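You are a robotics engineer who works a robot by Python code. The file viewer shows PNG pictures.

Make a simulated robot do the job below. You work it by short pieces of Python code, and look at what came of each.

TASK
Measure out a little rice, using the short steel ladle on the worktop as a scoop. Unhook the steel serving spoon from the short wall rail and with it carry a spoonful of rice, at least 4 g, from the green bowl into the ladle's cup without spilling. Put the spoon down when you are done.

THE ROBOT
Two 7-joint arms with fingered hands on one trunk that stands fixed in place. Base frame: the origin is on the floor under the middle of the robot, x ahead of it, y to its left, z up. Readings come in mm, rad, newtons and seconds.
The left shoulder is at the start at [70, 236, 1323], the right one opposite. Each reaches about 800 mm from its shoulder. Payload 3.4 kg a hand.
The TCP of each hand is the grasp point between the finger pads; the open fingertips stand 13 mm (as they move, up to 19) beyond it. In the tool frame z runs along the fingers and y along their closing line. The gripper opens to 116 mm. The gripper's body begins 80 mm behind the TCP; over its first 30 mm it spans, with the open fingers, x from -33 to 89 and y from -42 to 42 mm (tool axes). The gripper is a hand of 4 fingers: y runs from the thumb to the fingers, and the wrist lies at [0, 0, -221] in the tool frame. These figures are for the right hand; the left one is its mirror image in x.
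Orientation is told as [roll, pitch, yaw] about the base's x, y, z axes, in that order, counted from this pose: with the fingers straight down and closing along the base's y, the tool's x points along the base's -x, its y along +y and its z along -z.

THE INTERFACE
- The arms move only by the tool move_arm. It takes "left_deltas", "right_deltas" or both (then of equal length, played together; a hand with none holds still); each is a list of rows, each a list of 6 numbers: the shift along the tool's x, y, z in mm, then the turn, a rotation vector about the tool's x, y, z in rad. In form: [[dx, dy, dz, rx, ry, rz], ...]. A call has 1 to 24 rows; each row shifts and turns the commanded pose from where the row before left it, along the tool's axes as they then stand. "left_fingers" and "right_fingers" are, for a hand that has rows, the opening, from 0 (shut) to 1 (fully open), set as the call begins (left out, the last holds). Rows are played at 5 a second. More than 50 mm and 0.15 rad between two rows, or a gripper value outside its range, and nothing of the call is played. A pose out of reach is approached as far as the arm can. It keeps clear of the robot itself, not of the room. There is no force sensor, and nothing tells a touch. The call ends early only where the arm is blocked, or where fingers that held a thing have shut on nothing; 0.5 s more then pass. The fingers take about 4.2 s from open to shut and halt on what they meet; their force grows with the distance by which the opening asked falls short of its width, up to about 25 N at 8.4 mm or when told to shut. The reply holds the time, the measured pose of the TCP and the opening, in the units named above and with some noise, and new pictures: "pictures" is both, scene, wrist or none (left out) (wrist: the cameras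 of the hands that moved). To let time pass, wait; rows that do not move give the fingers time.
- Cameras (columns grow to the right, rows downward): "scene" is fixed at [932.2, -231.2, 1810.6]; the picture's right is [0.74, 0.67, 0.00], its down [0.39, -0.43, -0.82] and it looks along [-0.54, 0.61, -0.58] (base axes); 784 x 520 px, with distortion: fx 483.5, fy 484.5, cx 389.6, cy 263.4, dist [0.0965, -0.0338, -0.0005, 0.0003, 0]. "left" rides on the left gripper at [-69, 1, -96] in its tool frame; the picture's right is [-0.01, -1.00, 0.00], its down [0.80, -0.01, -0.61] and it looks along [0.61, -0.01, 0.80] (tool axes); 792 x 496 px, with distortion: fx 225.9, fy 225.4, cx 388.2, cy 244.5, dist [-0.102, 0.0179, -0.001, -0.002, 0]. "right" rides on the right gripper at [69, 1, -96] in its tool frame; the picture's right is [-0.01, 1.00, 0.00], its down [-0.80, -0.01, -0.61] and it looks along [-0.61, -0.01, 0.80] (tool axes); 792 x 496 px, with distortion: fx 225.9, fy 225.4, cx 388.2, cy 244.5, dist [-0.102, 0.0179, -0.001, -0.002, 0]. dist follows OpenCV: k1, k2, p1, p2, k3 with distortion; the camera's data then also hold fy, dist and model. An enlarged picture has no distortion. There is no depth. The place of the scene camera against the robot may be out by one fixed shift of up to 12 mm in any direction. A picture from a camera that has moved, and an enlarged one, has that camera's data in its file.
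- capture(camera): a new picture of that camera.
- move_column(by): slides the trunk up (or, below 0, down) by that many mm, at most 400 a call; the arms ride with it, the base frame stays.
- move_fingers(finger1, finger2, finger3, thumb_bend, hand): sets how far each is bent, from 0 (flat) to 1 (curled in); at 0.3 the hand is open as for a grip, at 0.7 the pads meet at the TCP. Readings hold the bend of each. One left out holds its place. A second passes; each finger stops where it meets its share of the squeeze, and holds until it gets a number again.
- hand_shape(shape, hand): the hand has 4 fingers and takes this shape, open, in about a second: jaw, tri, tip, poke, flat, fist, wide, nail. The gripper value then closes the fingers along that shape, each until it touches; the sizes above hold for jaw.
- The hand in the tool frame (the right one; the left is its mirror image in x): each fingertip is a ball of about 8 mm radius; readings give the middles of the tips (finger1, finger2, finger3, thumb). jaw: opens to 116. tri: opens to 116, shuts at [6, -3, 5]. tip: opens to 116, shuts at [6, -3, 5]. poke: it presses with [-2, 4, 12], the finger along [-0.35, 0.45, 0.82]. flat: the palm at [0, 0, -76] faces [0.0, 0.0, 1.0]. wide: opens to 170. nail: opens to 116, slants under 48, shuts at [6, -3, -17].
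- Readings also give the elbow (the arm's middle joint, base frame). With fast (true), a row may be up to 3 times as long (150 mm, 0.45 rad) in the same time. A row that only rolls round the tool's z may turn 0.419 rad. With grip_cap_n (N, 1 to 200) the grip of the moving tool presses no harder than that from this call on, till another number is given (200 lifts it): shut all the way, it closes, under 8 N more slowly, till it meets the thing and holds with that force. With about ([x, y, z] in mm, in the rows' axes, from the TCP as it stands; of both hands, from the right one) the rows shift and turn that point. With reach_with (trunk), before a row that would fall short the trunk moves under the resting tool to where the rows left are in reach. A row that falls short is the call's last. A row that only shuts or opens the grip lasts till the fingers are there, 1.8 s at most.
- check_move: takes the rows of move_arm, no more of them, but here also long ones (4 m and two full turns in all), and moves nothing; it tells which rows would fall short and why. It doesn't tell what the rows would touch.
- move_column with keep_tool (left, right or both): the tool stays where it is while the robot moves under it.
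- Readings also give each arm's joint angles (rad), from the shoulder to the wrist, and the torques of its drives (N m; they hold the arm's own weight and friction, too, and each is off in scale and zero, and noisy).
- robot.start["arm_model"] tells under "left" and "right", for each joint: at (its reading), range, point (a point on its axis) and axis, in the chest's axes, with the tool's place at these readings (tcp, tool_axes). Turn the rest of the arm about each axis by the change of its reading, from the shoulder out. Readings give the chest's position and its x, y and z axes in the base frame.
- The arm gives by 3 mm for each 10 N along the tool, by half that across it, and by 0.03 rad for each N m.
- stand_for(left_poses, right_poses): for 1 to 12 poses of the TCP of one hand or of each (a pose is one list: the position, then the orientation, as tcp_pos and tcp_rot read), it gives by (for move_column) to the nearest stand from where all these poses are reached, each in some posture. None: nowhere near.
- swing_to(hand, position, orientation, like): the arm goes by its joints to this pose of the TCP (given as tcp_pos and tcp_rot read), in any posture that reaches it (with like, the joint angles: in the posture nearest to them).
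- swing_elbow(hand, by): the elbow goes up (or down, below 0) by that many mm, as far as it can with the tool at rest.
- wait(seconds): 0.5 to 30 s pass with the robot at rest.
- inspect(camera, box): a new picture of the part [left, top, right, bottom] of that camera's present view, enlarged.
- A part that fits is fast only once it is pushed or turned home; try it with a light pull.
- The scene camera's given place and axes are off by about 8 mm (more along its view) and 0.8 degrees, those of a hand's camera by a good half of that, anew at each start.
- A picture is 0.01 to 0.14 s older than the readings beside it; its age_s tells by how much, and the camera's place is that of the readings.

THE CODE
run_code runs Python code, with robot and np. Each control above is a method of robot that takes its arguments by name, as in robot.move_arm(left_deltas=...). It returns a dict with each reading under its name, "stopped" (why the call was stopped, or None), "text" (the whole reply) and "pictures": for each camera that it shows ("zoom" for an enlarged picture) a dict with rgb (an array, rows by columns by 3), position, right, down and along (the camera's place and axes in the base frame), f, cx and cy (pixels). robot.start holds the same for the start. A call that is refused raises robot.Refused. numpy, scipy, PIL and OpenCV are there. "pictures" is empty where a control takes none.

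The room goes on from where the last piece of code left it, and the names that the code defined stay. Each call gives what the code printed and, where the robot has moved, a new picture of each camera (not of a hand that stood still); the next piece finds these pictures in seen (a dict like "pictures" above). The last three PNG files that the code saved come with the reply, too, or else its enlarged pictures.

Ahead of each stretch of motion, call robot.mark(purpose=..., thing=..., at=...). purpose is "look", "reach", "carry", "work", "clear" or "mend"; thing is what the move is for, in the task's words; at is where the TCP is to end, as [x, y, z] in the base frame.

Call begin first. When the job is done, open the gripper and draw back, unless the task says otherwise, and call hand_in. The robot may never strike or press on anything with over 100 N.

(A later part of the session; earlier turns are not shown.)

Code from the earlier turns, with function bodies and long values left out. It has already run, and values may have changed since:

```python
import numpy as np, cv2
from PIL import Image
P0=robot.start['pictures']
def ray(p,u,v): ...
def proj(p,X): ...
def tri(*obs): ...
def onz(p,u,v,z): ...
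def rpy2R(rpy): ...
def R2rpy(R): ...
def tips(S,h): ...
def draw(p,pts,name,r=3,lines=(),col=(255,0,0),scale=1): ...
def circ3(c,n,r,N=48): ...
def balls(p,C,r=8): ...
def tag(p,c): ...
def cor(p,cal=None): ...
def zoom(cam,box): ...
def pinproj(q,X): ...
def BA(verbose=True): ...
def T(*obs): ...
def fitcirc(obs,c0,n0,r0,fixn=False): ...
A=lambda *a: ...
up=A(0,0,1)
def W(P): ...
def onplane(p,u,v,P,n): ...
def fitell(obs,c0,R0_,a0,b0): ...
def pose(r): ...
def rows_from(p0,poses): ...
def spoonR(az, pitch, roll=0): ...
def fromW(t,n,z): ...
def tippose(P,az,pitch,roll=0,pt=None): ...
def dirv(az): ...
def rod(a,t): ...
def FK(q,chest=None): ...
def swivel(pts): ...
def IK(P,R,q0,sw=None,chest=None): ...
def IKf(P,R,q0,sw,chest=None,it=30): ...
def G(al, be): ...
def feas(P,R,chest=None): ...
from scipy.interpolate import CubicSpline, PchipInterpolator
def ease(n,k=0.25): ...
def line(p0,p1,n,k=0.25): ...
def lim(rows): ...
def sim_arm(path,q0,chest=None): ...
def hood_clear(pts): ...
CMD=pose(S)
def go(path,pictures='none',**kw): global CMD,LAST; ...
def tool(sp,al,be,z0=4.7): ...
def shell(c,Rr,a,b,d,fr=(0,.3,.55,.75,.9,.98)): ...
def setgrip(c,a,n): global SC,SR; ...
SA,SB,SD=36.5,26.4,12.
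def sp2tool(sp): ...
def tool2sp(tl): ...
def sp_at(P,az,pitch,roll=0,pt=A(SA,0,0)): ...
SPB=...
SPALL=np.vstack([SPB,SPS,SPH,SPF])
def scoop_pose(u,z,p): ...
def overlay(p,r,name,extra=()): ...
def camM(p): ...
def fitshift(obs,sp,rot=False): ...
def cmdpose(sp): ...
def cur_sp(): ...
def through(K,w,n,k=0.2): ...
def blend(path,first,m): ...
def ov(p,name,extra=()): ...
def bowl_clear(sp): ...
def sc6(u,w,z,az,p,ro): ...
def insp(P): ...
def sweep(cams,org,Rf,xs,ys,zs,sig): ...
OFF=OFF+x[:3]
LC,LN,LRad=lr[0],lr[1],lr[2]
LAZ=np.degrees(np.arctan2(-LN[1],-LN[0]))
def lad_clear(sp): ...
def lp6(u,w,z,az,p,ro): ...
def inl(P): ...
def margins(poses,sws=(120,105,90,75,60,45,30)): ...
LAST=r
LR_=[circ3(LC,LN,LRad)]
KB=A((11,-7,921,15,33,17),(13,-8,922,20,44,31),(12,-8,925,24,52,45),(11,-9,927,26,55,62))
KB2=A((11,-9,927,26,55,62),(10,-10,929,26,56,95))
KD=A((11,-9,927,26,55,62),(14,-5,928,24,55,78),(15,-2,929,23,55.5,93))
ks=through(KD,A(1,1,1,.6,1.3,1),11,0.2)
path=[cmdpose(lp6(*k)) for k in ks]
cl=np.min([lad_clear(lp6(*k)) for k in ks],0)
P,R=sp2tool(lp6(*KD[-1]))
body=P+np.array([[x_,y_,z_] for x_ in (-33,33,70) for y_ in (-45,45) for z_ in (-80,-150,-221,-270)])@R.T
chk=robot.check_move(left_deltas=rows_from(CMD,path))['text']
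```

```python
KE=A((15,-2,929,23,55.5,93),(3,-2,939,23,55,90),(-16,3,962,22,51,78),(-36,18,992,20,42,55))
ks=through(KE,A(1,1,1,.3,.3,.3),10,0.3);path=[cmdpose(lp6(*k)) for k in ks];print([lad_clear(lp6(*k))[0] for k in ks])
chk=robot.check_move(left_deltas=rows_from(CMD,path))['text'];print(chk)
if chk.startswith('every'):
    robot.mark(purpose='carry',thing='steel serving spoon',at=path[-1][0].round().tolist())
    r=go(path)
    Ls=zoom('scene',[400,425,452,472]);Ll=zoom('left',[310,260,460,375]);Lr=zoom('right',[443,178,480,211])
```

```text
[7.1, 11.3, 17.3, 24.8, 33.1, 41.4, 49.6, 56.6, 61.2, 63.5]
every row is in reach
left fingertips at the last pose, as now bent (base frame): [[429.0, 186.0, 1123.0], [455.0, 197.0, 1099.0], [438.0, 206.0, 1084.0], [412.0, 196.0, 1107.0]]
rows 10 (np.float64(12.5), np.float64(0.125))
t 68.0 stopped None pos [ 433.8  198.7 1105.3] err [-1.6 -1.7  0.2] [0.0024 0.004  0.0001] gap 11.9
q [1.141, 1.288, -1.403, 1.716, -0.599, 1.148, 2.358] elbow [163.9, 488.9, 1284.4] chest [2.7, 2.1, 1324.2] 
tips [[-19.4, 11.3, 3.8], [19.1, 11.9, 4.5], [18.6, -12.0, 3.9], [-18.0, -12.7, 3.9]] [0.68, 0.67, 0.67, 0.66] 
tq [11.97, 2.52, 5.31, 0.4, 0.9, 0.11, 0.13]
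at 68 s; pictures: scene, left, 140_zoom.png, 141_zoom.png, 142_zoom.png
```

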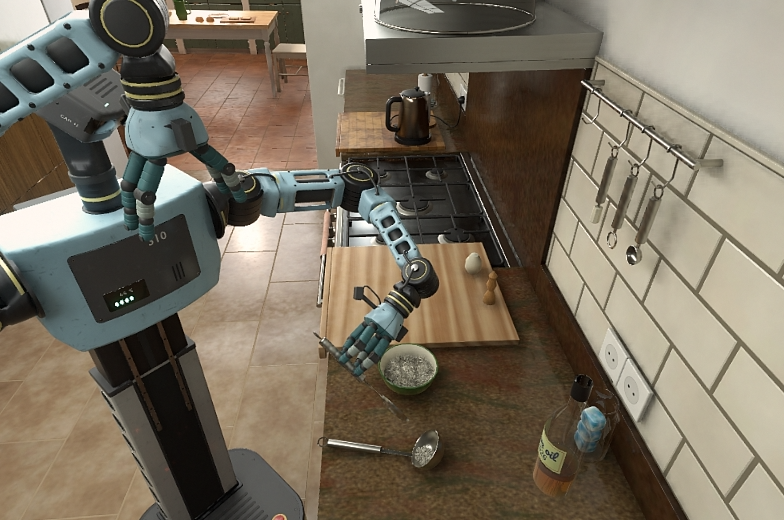

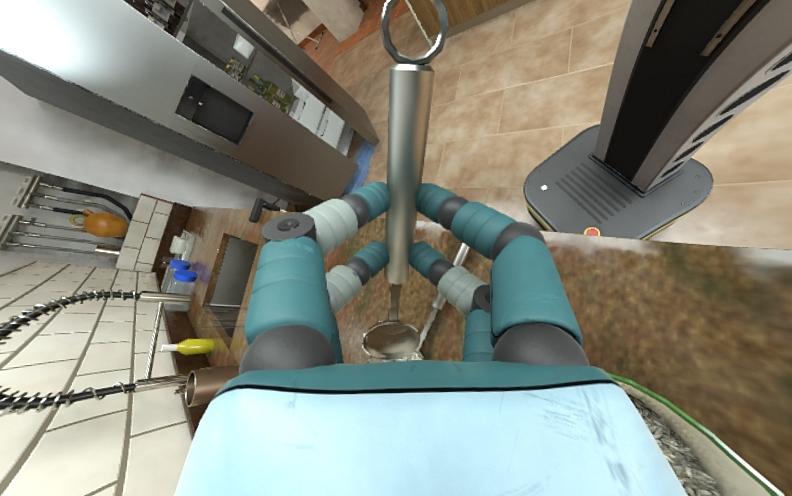

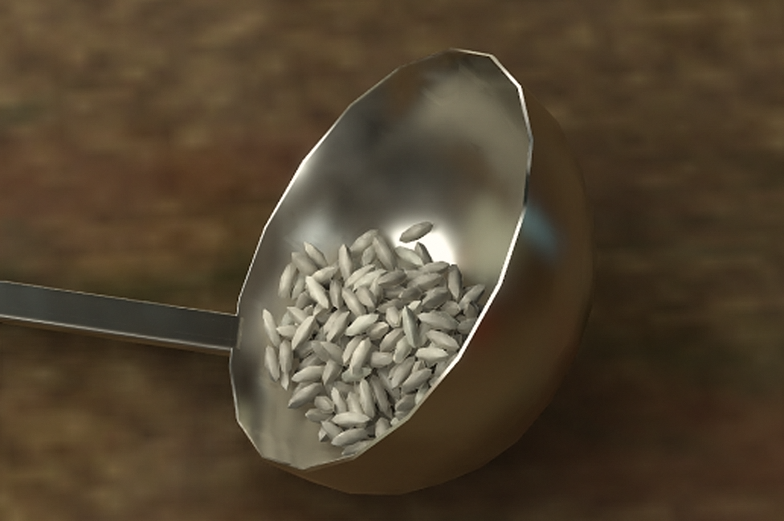

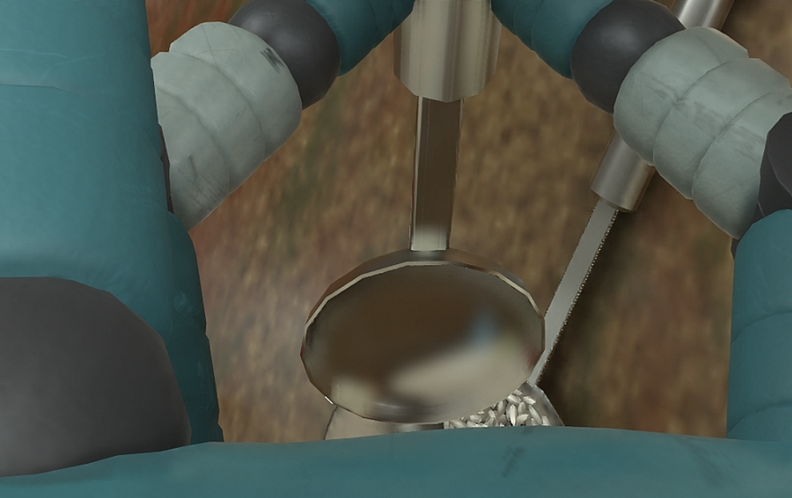

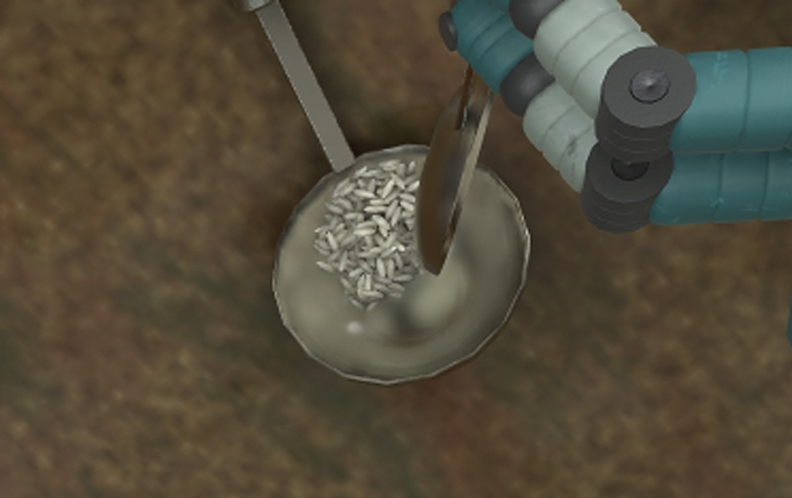

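```python
lr2=fitcirc([(Ls,A((454,49),(492,54),(519,85),(530,140),(526,210),(505,277),(466,348),(414,412),(355,455),(304,469),(263,458),(239,418),(232,360),(238,305),(262,235),(301,167),(350,107),(403,67))),(Lr,A((410,146),(375,152),(333,174),(298,205),(277,250),(274,290),(286,330),(309,360),(345,378),(385,383),(430,375),(470,356),(502,323),(523,285),(530,240),(519,200),(494,171)))],LC,LN,39.6);print(lr2,lr2[0]-LC)
C2=lr2[0]
def onsph(p,u,v,Rs=36.6):
    o,d=ray(cor(p),u,v);b=(o-C2)@d;c=(o-C2)@(o-C2)-Rs**2;return o+d*(-b+np.sqrt(max(b*b-c,0)))
def in2(P): d=P-C2;return A(d@dirv(LAZ),d@dirv(LAZ+90),d[2]+38.4).round(1)
print([in2(onsph(Ls,*uv)).tolist() for uv in [(268,325),(272,362),(305,393),(332,432),(350,437),(288,281),(315,255),(365,242),(416,232),(454,280),(478,292)]])
print([in2(onsph(Lr,*uv)).tolist() for uv in [(322,232),(322,265),(345,282),(362,302),(396,292),(345,187),(365,171),(393,166),(412,167)]])
Rf=np.stack([dirv(LAZ),dirv(LAZ+90),up],1)
XX,YY,ZZ,SS=sweep([cor(Ls),cor(Lr)],C2-38.4*up,Rf,np.arange(-28,28,.25),np.arange(-28,28,.25),np.arange(2,20,.4),16)
print(XX[0,32:-24:16]);print((ZZ[32:-24:16,32:-24:16]).round(0));print(SS[32:-24:16,32:-24:16].round(1))
W1=zoom('scene',[340,375,480,490]);W2=zoom('right',[420,150,510,225])
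```

```text
(array([588.66097075, 246.92623735, 936.91424682]), array([-0.6448112 , -0.41302075,  0.64314258]), np.float64(39.55278281350865), np.float64(1.6157092616253759)) [ 1.11175193  1.36849649 -1.87030429]
[[-19.5, 3.2, 7.6], [-17.9, -3.5, 6.7], [-11.3, -7.3, 4.4], [-5.6, -14.8, 5.4], [-2.3, -15.1, 5.2], [-16.9, 12.2, 8.3], [-12.6, 17.9, 9.0], [-3.7, 21.9, 9.3], [5.4, 24.1, 11.4], [13.2, 17.0, 8.8], [17.8, 14.5, 9.9]]
[[-6.4, -15.8, 6.0], [3.5, -20.6, 8.3], [13.4, -16.6, 8.6], [21.3, -14.7, 12.5], [24.7, -3.6, 11.6], [-17.2, -3.1, 6.2], [-19.6, 4.5, 7.8], [-16.4, 12.9, 8.3], [-13.2, 17.9, 9.3]]
[-20. -16. -12.  -8.  -4.   0.   4.   8.  12.  16.  20.]
[[ 8.  7.  6.  6. 20. 20. 12. 12. 12.  2. 19.]
 [ 8.  7.  6.  6.  9. 20. 12. 12. 12.  2.  4.]
 [ 7.  7.  6.  7.  9.  8.  8. 12.  6. 11.  4.]
 [ 7.  7.  7.  7.  9.  9.  6.  6.  6. 11. 10.]
 [ 6.  6.  7. 12. 14. 14. 14. 19.  5. 18. 18.]
 [ 6.  6. 10. 12. 13. 14. 15. 19.  4. 18. 18.]
 [ 6.  5. 10. 10.  4. 15.  4. 19.  4.  4.  4.]
 [ 9. 10. 10. 11. 15. 14. 15.  8.  9.  4.  4.]
 [ 2. 10. 10. 11. 12. 14.  2.  8.  8. 10. 20.]
 [ 2.  2. 10. 11. 11. 12.  2.  8.  8. 12.  7.]
 [ 2.  2. 10. 10. 10.  5.  2.  2.  2.  2.  7.]]
[[ 0.3  0.4  0.3  0.2  0.3  0.3  0.3  0.2  0.   0.   0.1]
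 [ 0.3  0.3  0.2  0.1  0.2  0.2  0.2  0.2  0.1  0.   0.1]
 [ 0.3  0.3  0.3  0.1  0.2  0.2  0.1  0.1  0.1  0.   0.1]
 [ 0.3  0.4  0.4  0.2  0.2  0.1  0.1  0.2  0.2  0.1  0.1]
 [ 0.4  0.4  0.2  0.1  0.2  0.3  0.2  0.2  0.2  0.2  0.1]
 [ 0.3  0.3  0.3  0.2  0.2  0.3  0.2  0.2  0.2  0.2  0.2]
 [ 0.3  0.3  0.3  0.2  0.3  0.3  0.2  0.1  0.2  0.3  0.1]
 [ 0.3  0.3  0.4  0.2  0.2  0.2  0.1  0.1  0.1  0.1  0.1]
 [ 0.3  0.3  0.4  0.4  0.2  0.2  0.2  0.1  0.1  0.   0. ]
 [ 0.4  0.4  0.4  0.4  0.3  0.1  0.1  0.1  0.   0.   0.1]
 [ 0.4  0.3  0.2  0.2  0.2  0.   0.1  0.  -0.  -0.   0. ]]
at 68 s; pictures: 144_zoom.png, 145_zoom.png
```

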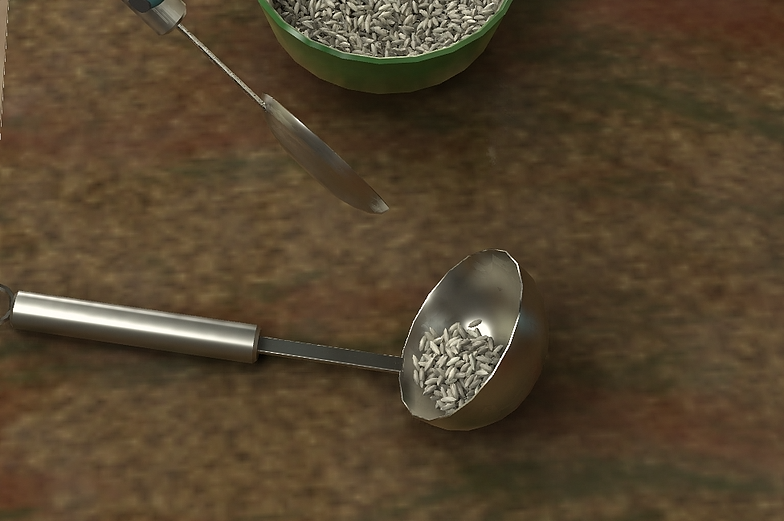

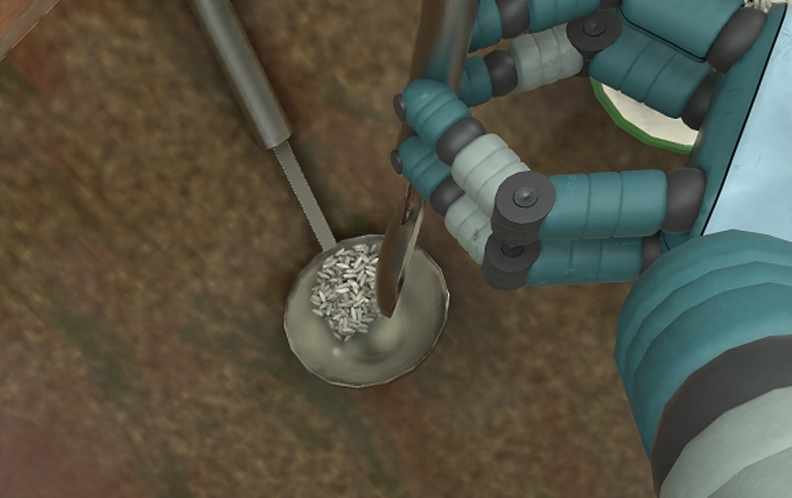

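```python
Mc=A((-0.0089,-1,0.0007),(0.7955,-0.0075,-0.606),(0.606,-0.0048,0.7955)).T
def fakecam(P,R):
    p=dict(P0['left']);p['position']=A(*P)+R@A(-69,1,-95.7);p['right'],p['down'],p['along']=(R@Mc).T;return p
o1=fakecam((426.1,236.1,965.3),cmdpose(lp6(0,-4,962,3,0,0))[1]);o2=fakecam((470,211.6,1013),cmdpose(lp6(11,-7,921,15,33,17))[1]);o3=fakecam((517.9,203.2,1064.2),cmdpose(lp6(11,-9,927,26,55,62))[1]);o4=fakecam((315.1,344.3,982.9),cmdpose(sc6(33,0,998,15,-6,0))[1])
print('ladle ring by the left camera',T((o1,244.5,153.5),(o2,371,140),(o3,540,213),(o4,153,208)))
sR=tag(robot.capture(camera='right')['pictures']['right'],'right')
print('sink',[onz(cor(P0['right']),*uv,900).round() for uv in [(326,275),(293,297),(378,308)]],'edge',[W(onz(cor(P0['right']),*uv,900)) for uv in [(428,135),(380,183),(330,231)]])
PAZ=8
Rput=spoonR(PAZ,1.0)@SR.T;Pput=A(566,116,915.5);PUT=(Pput,Rput)
sp=tool2sp(PUT);print('tip',sp[0]+SA*sp[1][:,0],'ring end',sp[0]-224*sp[1][:,0],W(sp[0]-224*sp[1][:,0]),lad_clear((sp[0]+OFF,sp[1])))
ABV=(Pput+22*up,Rput)
N=17;ss=ease(N,0.25);cs=CubicSpline([0,0.55,1],[CMD[0],A(528,126,1025),ABV[0]],bc_type='natural')
path=[(cs(s),R) for s,(P,R) in zip(ss,line(CMD,ABV,N,0.25))]
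print(lim(rows_from(CMD,path)))
for tl,(q,pts,er) in zip(path+[PUT],sim_arm(path+[PUT],LAST['left_joint angles'])):
    s_=tool2sp(tl);s_=(s_[0]+OFF,s_[1]);print(tl[0].round(),(s_[0]+SPALL@s_[1].T)[:,2].min().round(),lad_clear(s_),q.round(2),round(er,3))
print(robot.check_move(left_deltas=rows_from(CMD,path+[PUT]))['text'])
draw(cor(P0['right']),[Pput],'a.png',lines=[sp[0]+SPB[:36]@sp[1].T,sp[0]+A((-224,0,4),(-36,0,4))@sp[1].T])
```

```text
ladle ring by the left camera (array([407.8, 131.3, 907.4]), [1.5, 1.1, 1.0, 1.8])
sink [array([ 976., -265.,  900.]), array([1126., -456.,  900.]), array([1213.,  -48.,  900.])] edge [array([ 202.9, -384.9,  900. ]), array([ 407.4, -386.7,  900. ]), array([ 673.5, -380.5,  900. ])]
tip [727.6721119  138.80850715 914.11189541] ring end [469.74656929 102.5594361  918.65824728] [ 259.6 -404.7  918.7] [87.3, 59.4, 43.6]
(np.float64(19.7), np.float64(0.09))
[ 439.  197. 1103.] 986.0 [61.3, 114.6, 155.4] [ 1.15  1.25 -1.41  1.68 -0.62  1.16  2.36] 0.001
[ 446.  191. 1098.] 985.0 [56.8, 110.5, 149.1] [ 1.17  1.21 -1.41  1.66 -0.67  1.16  2.38] 0.0
[ 456.  182. 1091.] 983.0 [48.4, 106.0, 140.5] [ 1.2   1.15 -1.42  1.63 -0.75  1.16  2.41] 0.0
[ 469.  172. 1081.] 980.0 [37.8, 103.0, 130.6] [ 1.23  1.08 -1.44  1.59 -0.83  1.17  2.44] 0.0
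[ 482.  161. 1072.] 978.0 [29.6, 93.6, 121.9] [ 1.27  1.   -1.47  1.54 -0.92  1.18  2.46] 0.0
[ 494.  150. 1061.] 975.0 [27.4, 84.4, 114.8] [ 1.3   0.91 -1.49  1.49 -1.    1.19  2.48] 0.0
[ 506.  141. 1051.] 972.0 [30.3, 78.1, 108.7] [ 1.33  0.83 -1.52  1.43 -1.07  1.21  2.49] 0.0
[ 517.  133. 1039.] 969.0 [35.9, 74.7, 103.3] [ 1.36  0.76 -1.56  1.38 -1.14  1.22  2.5 ] 0.0
[ 526.  127. 1027.] 965.0 [42.9, 73.8, 98.4] [ 1.38  0.68 -1.59  1.33 -1.21  1.22  2.5 ] 0.0
[ 535.  122. 1015.] 961.0 [49.8, 74.6, 93.6] [ 1.39  0.62 -1.62  1.28 -1.27  1.23  2.49] 0.0
[ 542.  119. 1002.] 955.0 [56.1, 76.4, 89.1] [ 1.4   0.55 -1.66  1.23 -1.33  1.23  2.49] 0.0
[548. 117. 988.] 949.0 [62.1, 78.9, 80.9] [ 1.4   0.49 -1.7   1.18 -1.39  1.23  2.49] 0.0
[554. 116. 974.] 941.0 [68.0, 79.2, 73.0] [ 1.41  0.43 -1.74  1.14 -1.45  1.22  2.48] 0.0
[559. 116. 960.] 934.0 [74.0, 69.8, 65.1] [ 1.4   0.37 -1.78  1.1  -1.51  1.22  2.48] 0.0
[562. 116. 949.] 927.0 [78.7, 64.2, 59.5] [ 1.4   0.33 -1.81  1.06 -1.55  1.21  2.48] 0.0
[565. 116. 941.] 921.0 [82.2, 61.5, 56.1] [ 1.39  0.3  -1.83  1.03 -1.58  1.21  2.48] 0.0
[566. 116. 938.] 917.0 [84.1, 60.3, 54.4] [ 1.39  0.28 -1.84  1.02 -1.59  1.21  2.48] 0.001
[566. 116. 916.] 895.0 [87.3, 59.4, 43.6] [ 1.34  0.25 -1.85  0.95 -1.6   1.17  2.46] 0.0
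every row is in reach
left fingertips at the last pose, as now bent (base frame): [[547.0, 101.0, 911.0], [585.0, 107.0, 912.0], [582.0, 130.0, 913.0], [545.0, 126.0, 912.0]]
at 68 s; pictures: scene, a.png
```

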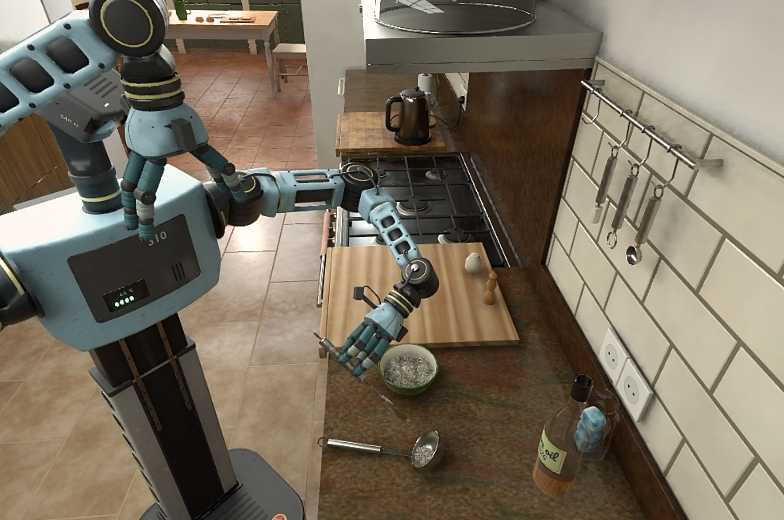

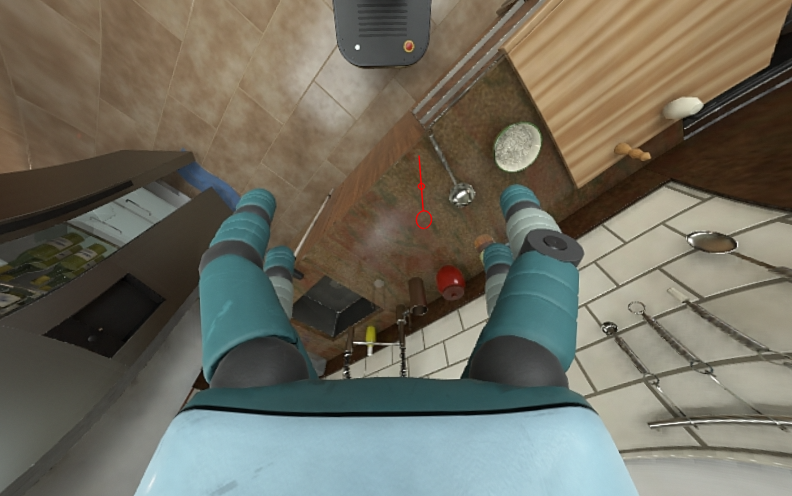

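```python
Rput=spoonR(PAZ,0.0)@SR.T;Pput=A(568,117,913.3);PUT=(Pput,Rput);ABV=(Pput+17*up,Rput)
N=17;ss=ease(N,0.25);cs=CubicSpline([0,0.55,1],[CMD[0],A(528,126,1028),ABV[0]],bc_type='natural')
path=[(cs(s),R) for s,(P,R) in zip(ss,line(CMD,ABV,N,0.25))]+[(Pput+h*up,Rput) for h in (13,9.5,6.5,4,2,0.7,0)]
chk=robot.check_move(left_deltas=rows_from(CMD,path))['text'];print(chk)
if chk.startswith('every'):
    robot.mark(purpose='carry',thing='steel serving spoon',at=Pput.round().tolist())
    r=go(path)
    Zu=zoom('scene',[320,400,520,520]);Zv=zoom('left',[290,160,510,375])
```

```text
every row is in reach
left fingertips at the last pose, as now bent (base frame): [[550.0, 102.0, 908.0], [587.0, 107.0, 910.0], [584.0, 131.0, 911.0], [547.0, 127.0, 909.0]]
rows 24 (np.float64(19.3), np.float64(0.091))
t 73.2 stopped None pos [566.8 115.3 914.3] err [-1.2 -1.7  1. ] [ 0.001   0.0001 -0.0009] gap 11.7
q [1.356, 0.262, -1.869, 0.995, -1.614, 1.15, 2.491] elbow [334.2, 280.6, 1255.8] chest [4.5, 1.1, 1323.1] 
tips [[-19.4, 11.3, 3.8], [19.1, 11.9, 4.5], [18.6, -12.0, 3.9], [-19.0, -13.2, 4.3]] [0.68, 0.67, 0.67, 0.66] 
tq [17.16, -0.08, 3.82, -0.71, -0.15, -0.16, 0.07]
at 73 s; pictures: scene, left, 151_zoom.png, 152_zoom.png
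```

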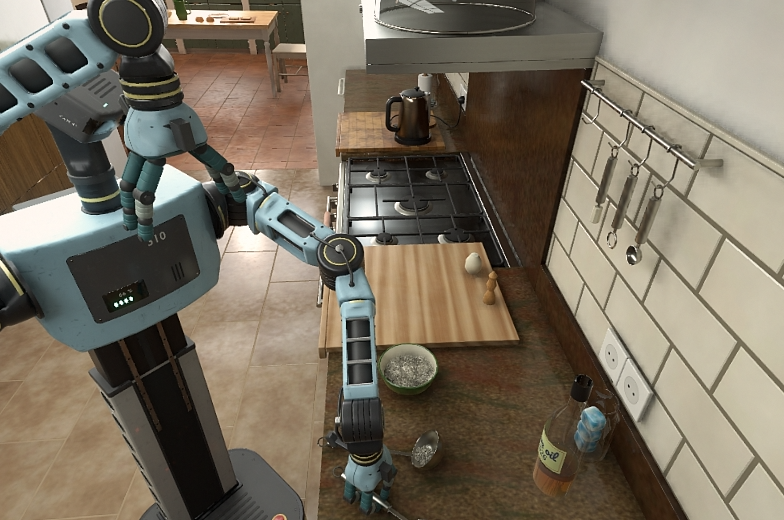

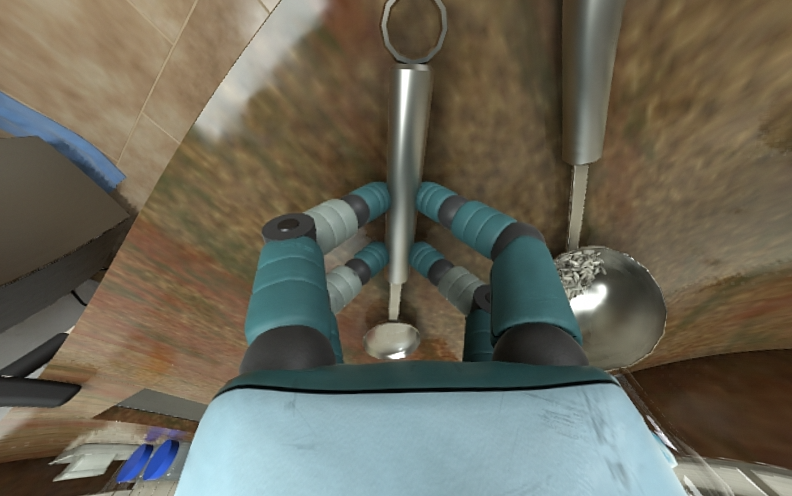

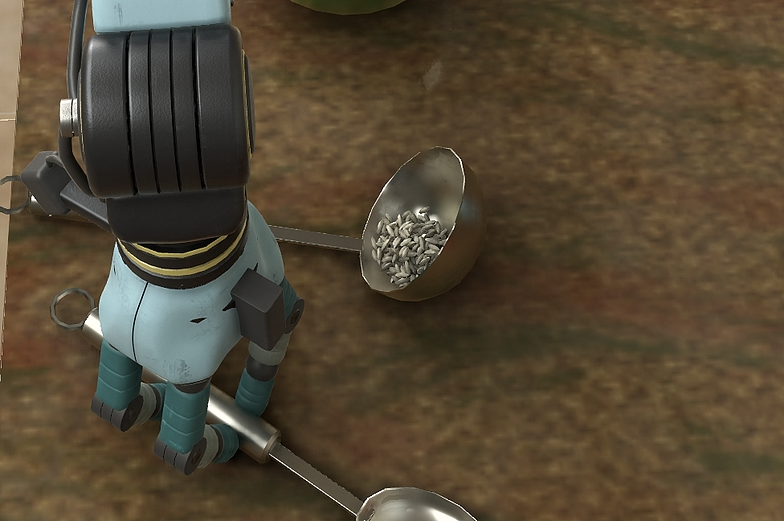

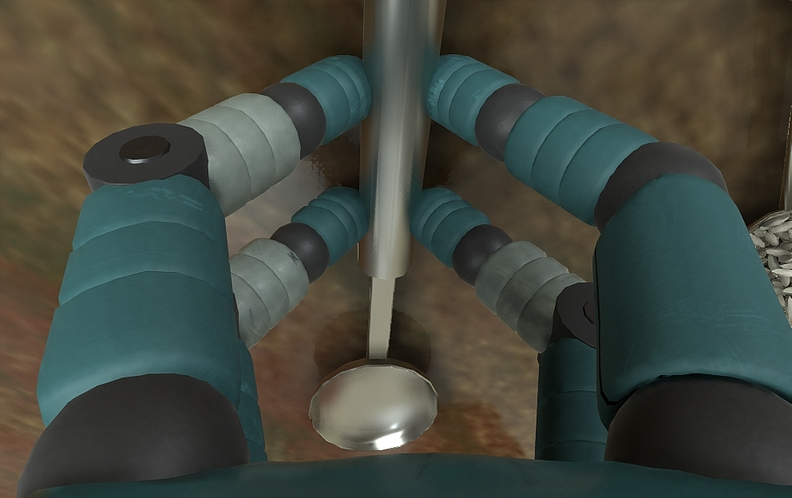

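```python
UPP=(Pput+A(-75,60,200),Rput)
robot.mark(purpose='clear',thing='steel serving spoon',at=UPP[0].round().tolist())
r=go([CMD],left_fingers=0.38)
if r['left_finger_gap']>30:
    ss=ease(13,0.3);path=[(Pput+A(-75*s**2.2,60*s**2.2,200*s),Rput) for s in ss]
    r=go(path,left_fingers=1.0)
Zu=zoom('scene',[305,335,520,520]);Zw=zoom('right',[380,110,560,250]);Zv=zoom('left',[300,150,560,375])
```

```text
rows 1 (np.float64(0.0), np.float64(0.0))
t 75.3 stopped None pos [567.1 113.8 914.5] err [-0.9 -3.2  1.2] [-0.0069 -0.001  -0.0013] gap 43.4
q [1.356, 0.262, -1.868, 0.997, -1.613, 1.148, 2.491] elbow [334.0, 283.8, 1259.0] chest [4.5, 0.6, 1323.0] 
tips [[-19.2, 30.7, 5.3], [18.9, 30.1, 4.1], [18.7, -29.5, 3.2], [-19.0, -28.7, 4.9]] [0.55, 0.55, 0.55, 0.55] 
tq [16.16, 1.13, 2.74, -0.77, -0.3, 0.52, 0.01]
rows 13 (np.float64(24.8), np.float64(0.0))
t 78.4 stopped None pos [ 490.8  175.1 1113.5] err [-2.2 -1.9  0.2] [-0.0017 -0.0023 -0.    ] gap 115.1
q [1.773, 0.756, -1.78, 1.756, -1.494, 1.473, 2.688] elbow [284.8, 403.5, 1358.9] chest [3.2, 1.3, 1321.2] 
tips [[-19.2, 66.6, 5.4], [19.4, 66.3, 4.1], [19.1, -65.3, 3.4], [-19.4, -66.0, 5.1]] [0.3, 0.3, 0.3, 0.3] 
tq [15.75, -0.21, 5.14, -1.28, -0.02, 0.11, 0.05]
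at 78 s; pictures: scene, left, 156_zoom.png, 157_zoom.png, 158_zoom.png
```

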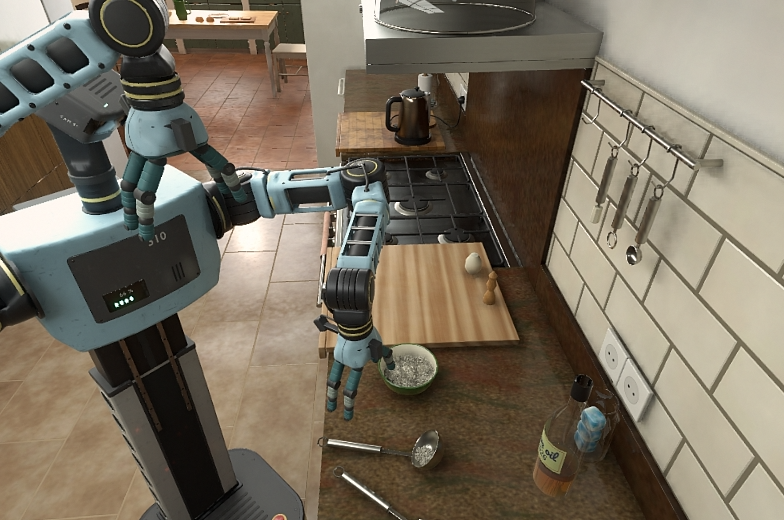

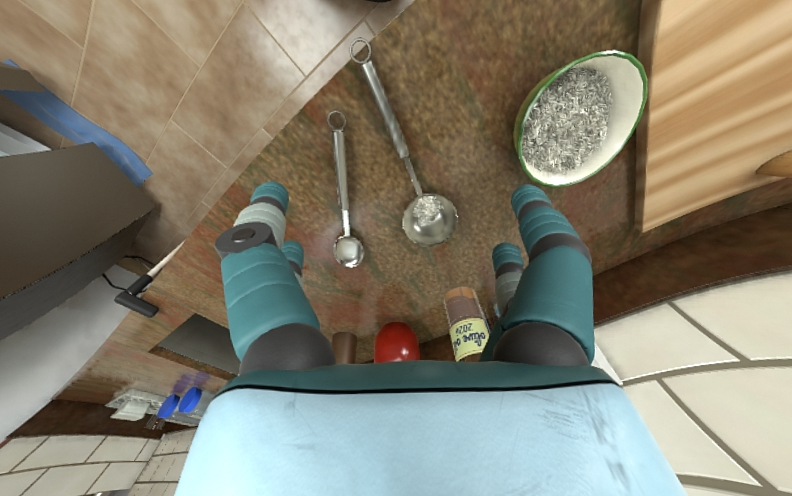

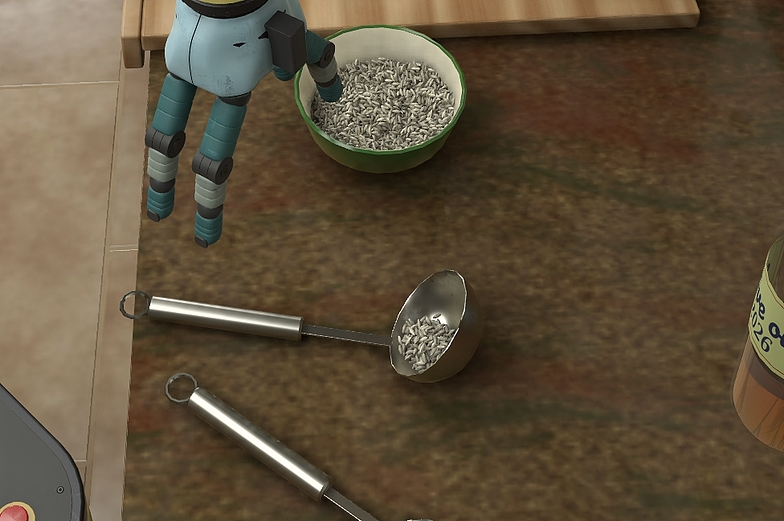

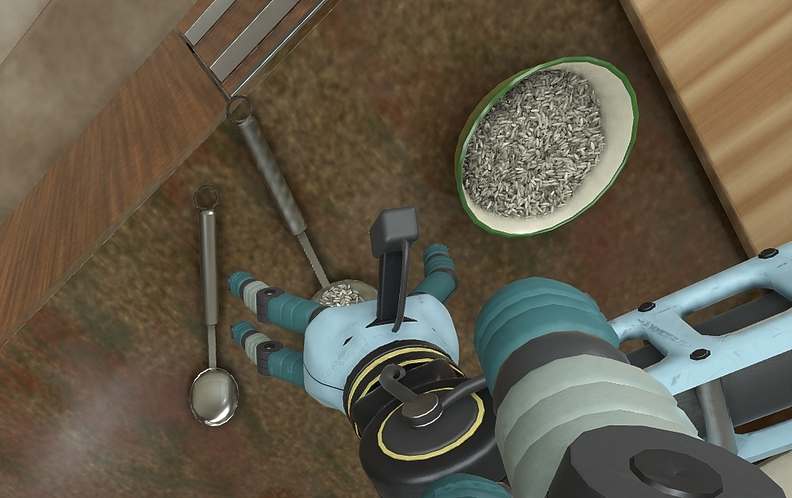

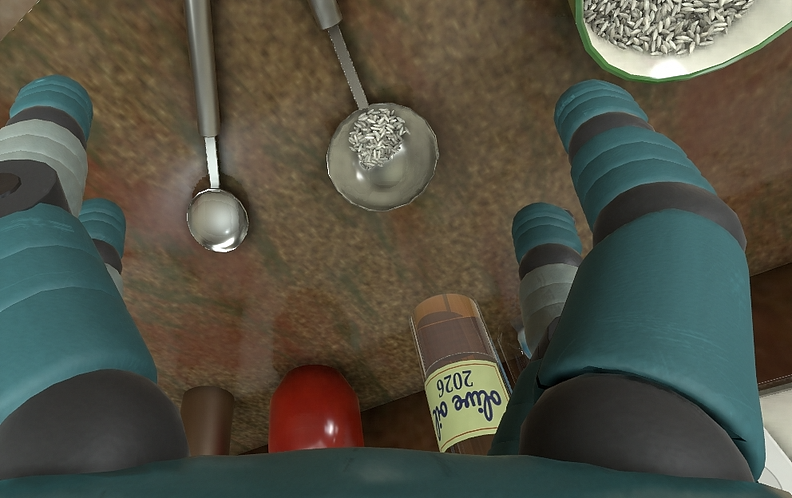

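```python
F1=zoom('left',[394,186,466,250]);F2=zoom('left',[350,40,560,250]);F3=zoom('scene',[530,60,730,280])
b=[]
g=F1['rgb'];print(F1['f'],np.linalg.norm(F1['position']-C2))
```

```text
1718.9 329.22460779658223
at 78 s; pictures: 160_zoom.png, 161_zoom.png, 162_zoom.png
```

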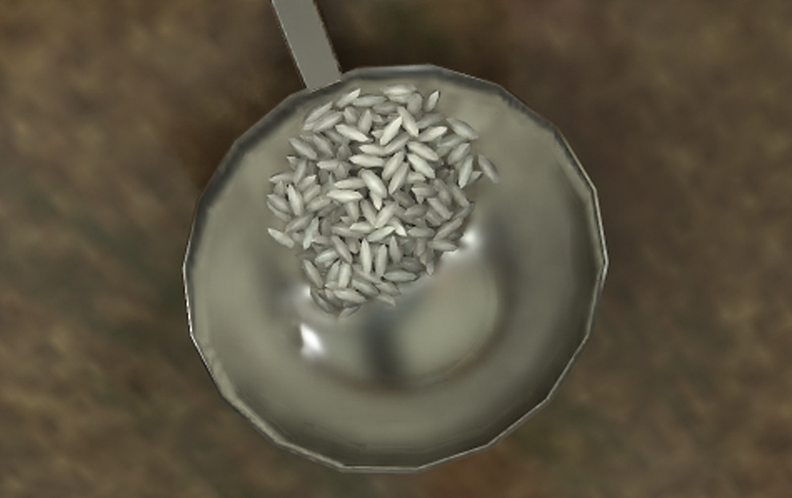

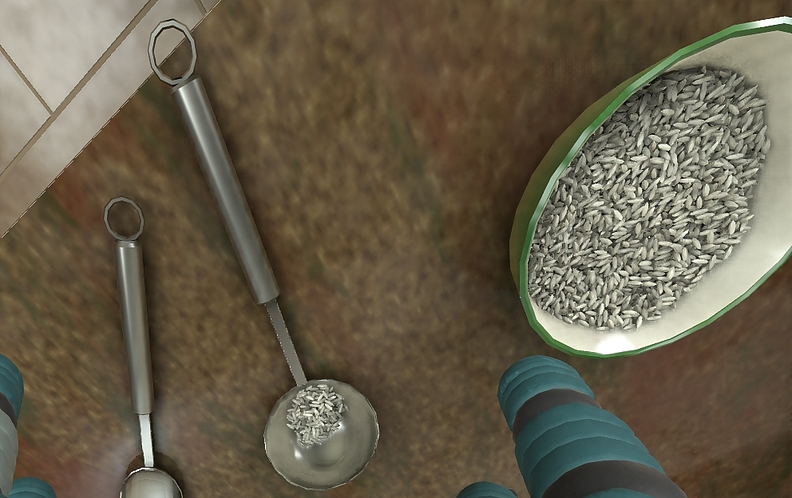

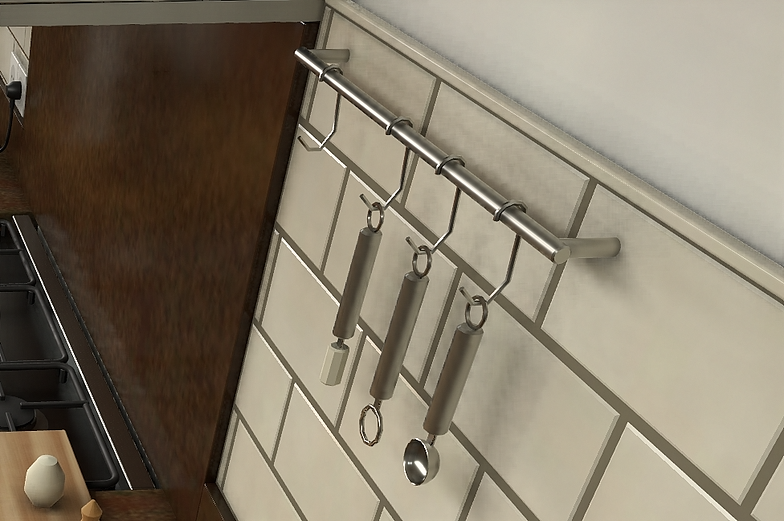

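```python
rimF=A((370,66),(430,66),(497,82),(556,122),(594,188),(607,262),(590,336),(549,402),(488,447),(416,469),(345,468),(279,444),(226,398),(193,338),(184,268),(197,200),(237,139),(298,92))
f3=fitcirc([(F1,rimF)],C2,lr2[1],39.55,True);cF=cor(F1)
Cs=cF['position']+(f3[0]-cF['position'])*39.55/f3[2];print(Cs-C2);cF['position']=cF['position']-(Cs-C2)
XX,YY,ZZ,SS=sweep([cor(Ls),cor(Lr),cF],C2-38.4*up,Rf,np.arange(-28,28,.25),np.arange(-28,28,.25),np.arange(2,20,.4),16)
print(XX[0,32:-24:16]);print((ZZ[32:-24:16,32:-24:16]).round(0));print(SS[32:-24:16,32:-24:16].round(1))
for a,b in [((416,232),(487,167)),((318,291),(409,121)),((305,331),(352,132)),((362,324),(367,160)),((438,320),(385,215)),((432,354),(345,195)),((410,326),(373,182)),((268,325),(347,98))]:
    P,e_=tri((cor(Ls),*a),(cF,*b));print(in2(P),e_)
```

```text
[0.89649355 1.14871277 1.24640528]
[-20. -16. -12.  -8.  -4.   0.   4.   8.  12.  16.  20.]
[[ 9.  8.  6.  6.  9. 12. 12. 12. 13. 14. 19.]
 [10. 10.  7.  9.  9.  9. 12. 12. 13. 13. 20.]
 [10.  7.  7. 10.  9.  9.  8. 17. 17. 12. 20.]
 [ 8.  7.  7. 10. 10. 14. 18. 18. 18. 12. 18.]
 [ 7.  7.  7. 13. 14. 14. 18. 19. 18. 18. 18.]
 [ 7.  7. 11. 13. 14. 14. 19. 19. 19. 18. 18.]
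 [ 9. 10. 11. 13. 14. 15. 19. 19. 19. 18. 18.]
 [10. 10. 11. 12. 14. 14. 15. 19. 19. 15. 14.]
 [10. 10. 11. 12. 12. 14. 14. 14. 15. 15. 14.]
 [12. 10. 11. 12. 12. 13. 13.  7. 14. 14. 14.]
 [13. 11. 11. 11. 11. 11. 15.  6.  6. 14. 14.]]
[[0.2 0.2 0.2 0.2 0.2 0.3 0.3 0.2 0.1 0.1 0.2]
 [0.2 0.2 0.2 0.3 0.4 0.4 0.3 0.2 0.2 0.1 0.1]
 [0.2 0.3 0.3 0.3 0.4 0.4 0.2 0.2 0.2 0.1 0.1]
 [0.3 0.4 0.4 0.3 0.3 0.3 0.2 0.3 0.3 0.2 0.1]
 [0.4 0.4 0.3 0.3 0.4 0.4 0.3 0.4 0.4 0.3 0.2]
 [0.4 0.3 0.4 0.4 0.5 0.4 0.3 0.4 0.4 0.3 0.2]
 [0.3 0.4 0.4 0.4 0.4 0.4 0.3 0.3 0.3 0.2 0.1]
 [0.4 0.4 0.5 0.4 0.4 0.4 0.2 0.1 0.1 0.1 0.1]
 [0.4 0.4 0.5 0.5 0.4 0.3 0.2 0.1 0.1 0.1 0.1]
 [0.3 0.4 0.4 0.4 0.3 0.2 0.2 0.1 0.  0.1 0.1]
 [0.3 0.2 0.2 0.2 0.2 0.1 0.1 0.  0.  0.  0.1]]
[ 5.2 23.7 11.5] [0.3, 0.3]
[-10.6  11.7   8.6] [0.9, 0.9]
[-12.7   1.4   9.8] [0.2, 0.2]
[-3.7  3.3  9.6] [1.8, 1.8]
[ 9.3  3.4 12.4] [2.9, 2.9]
[ 7.2 -1.6  6.5] [5.1, 5.1]
[3.9 3.6 8.3] [3.4, 3.4]
[-19.4   2.8   8.3] [0.0, 0.0]
at 78 s; pictures: none, as the robot has not moved
```

Request:
hand_in()

```text
Handed in.
```

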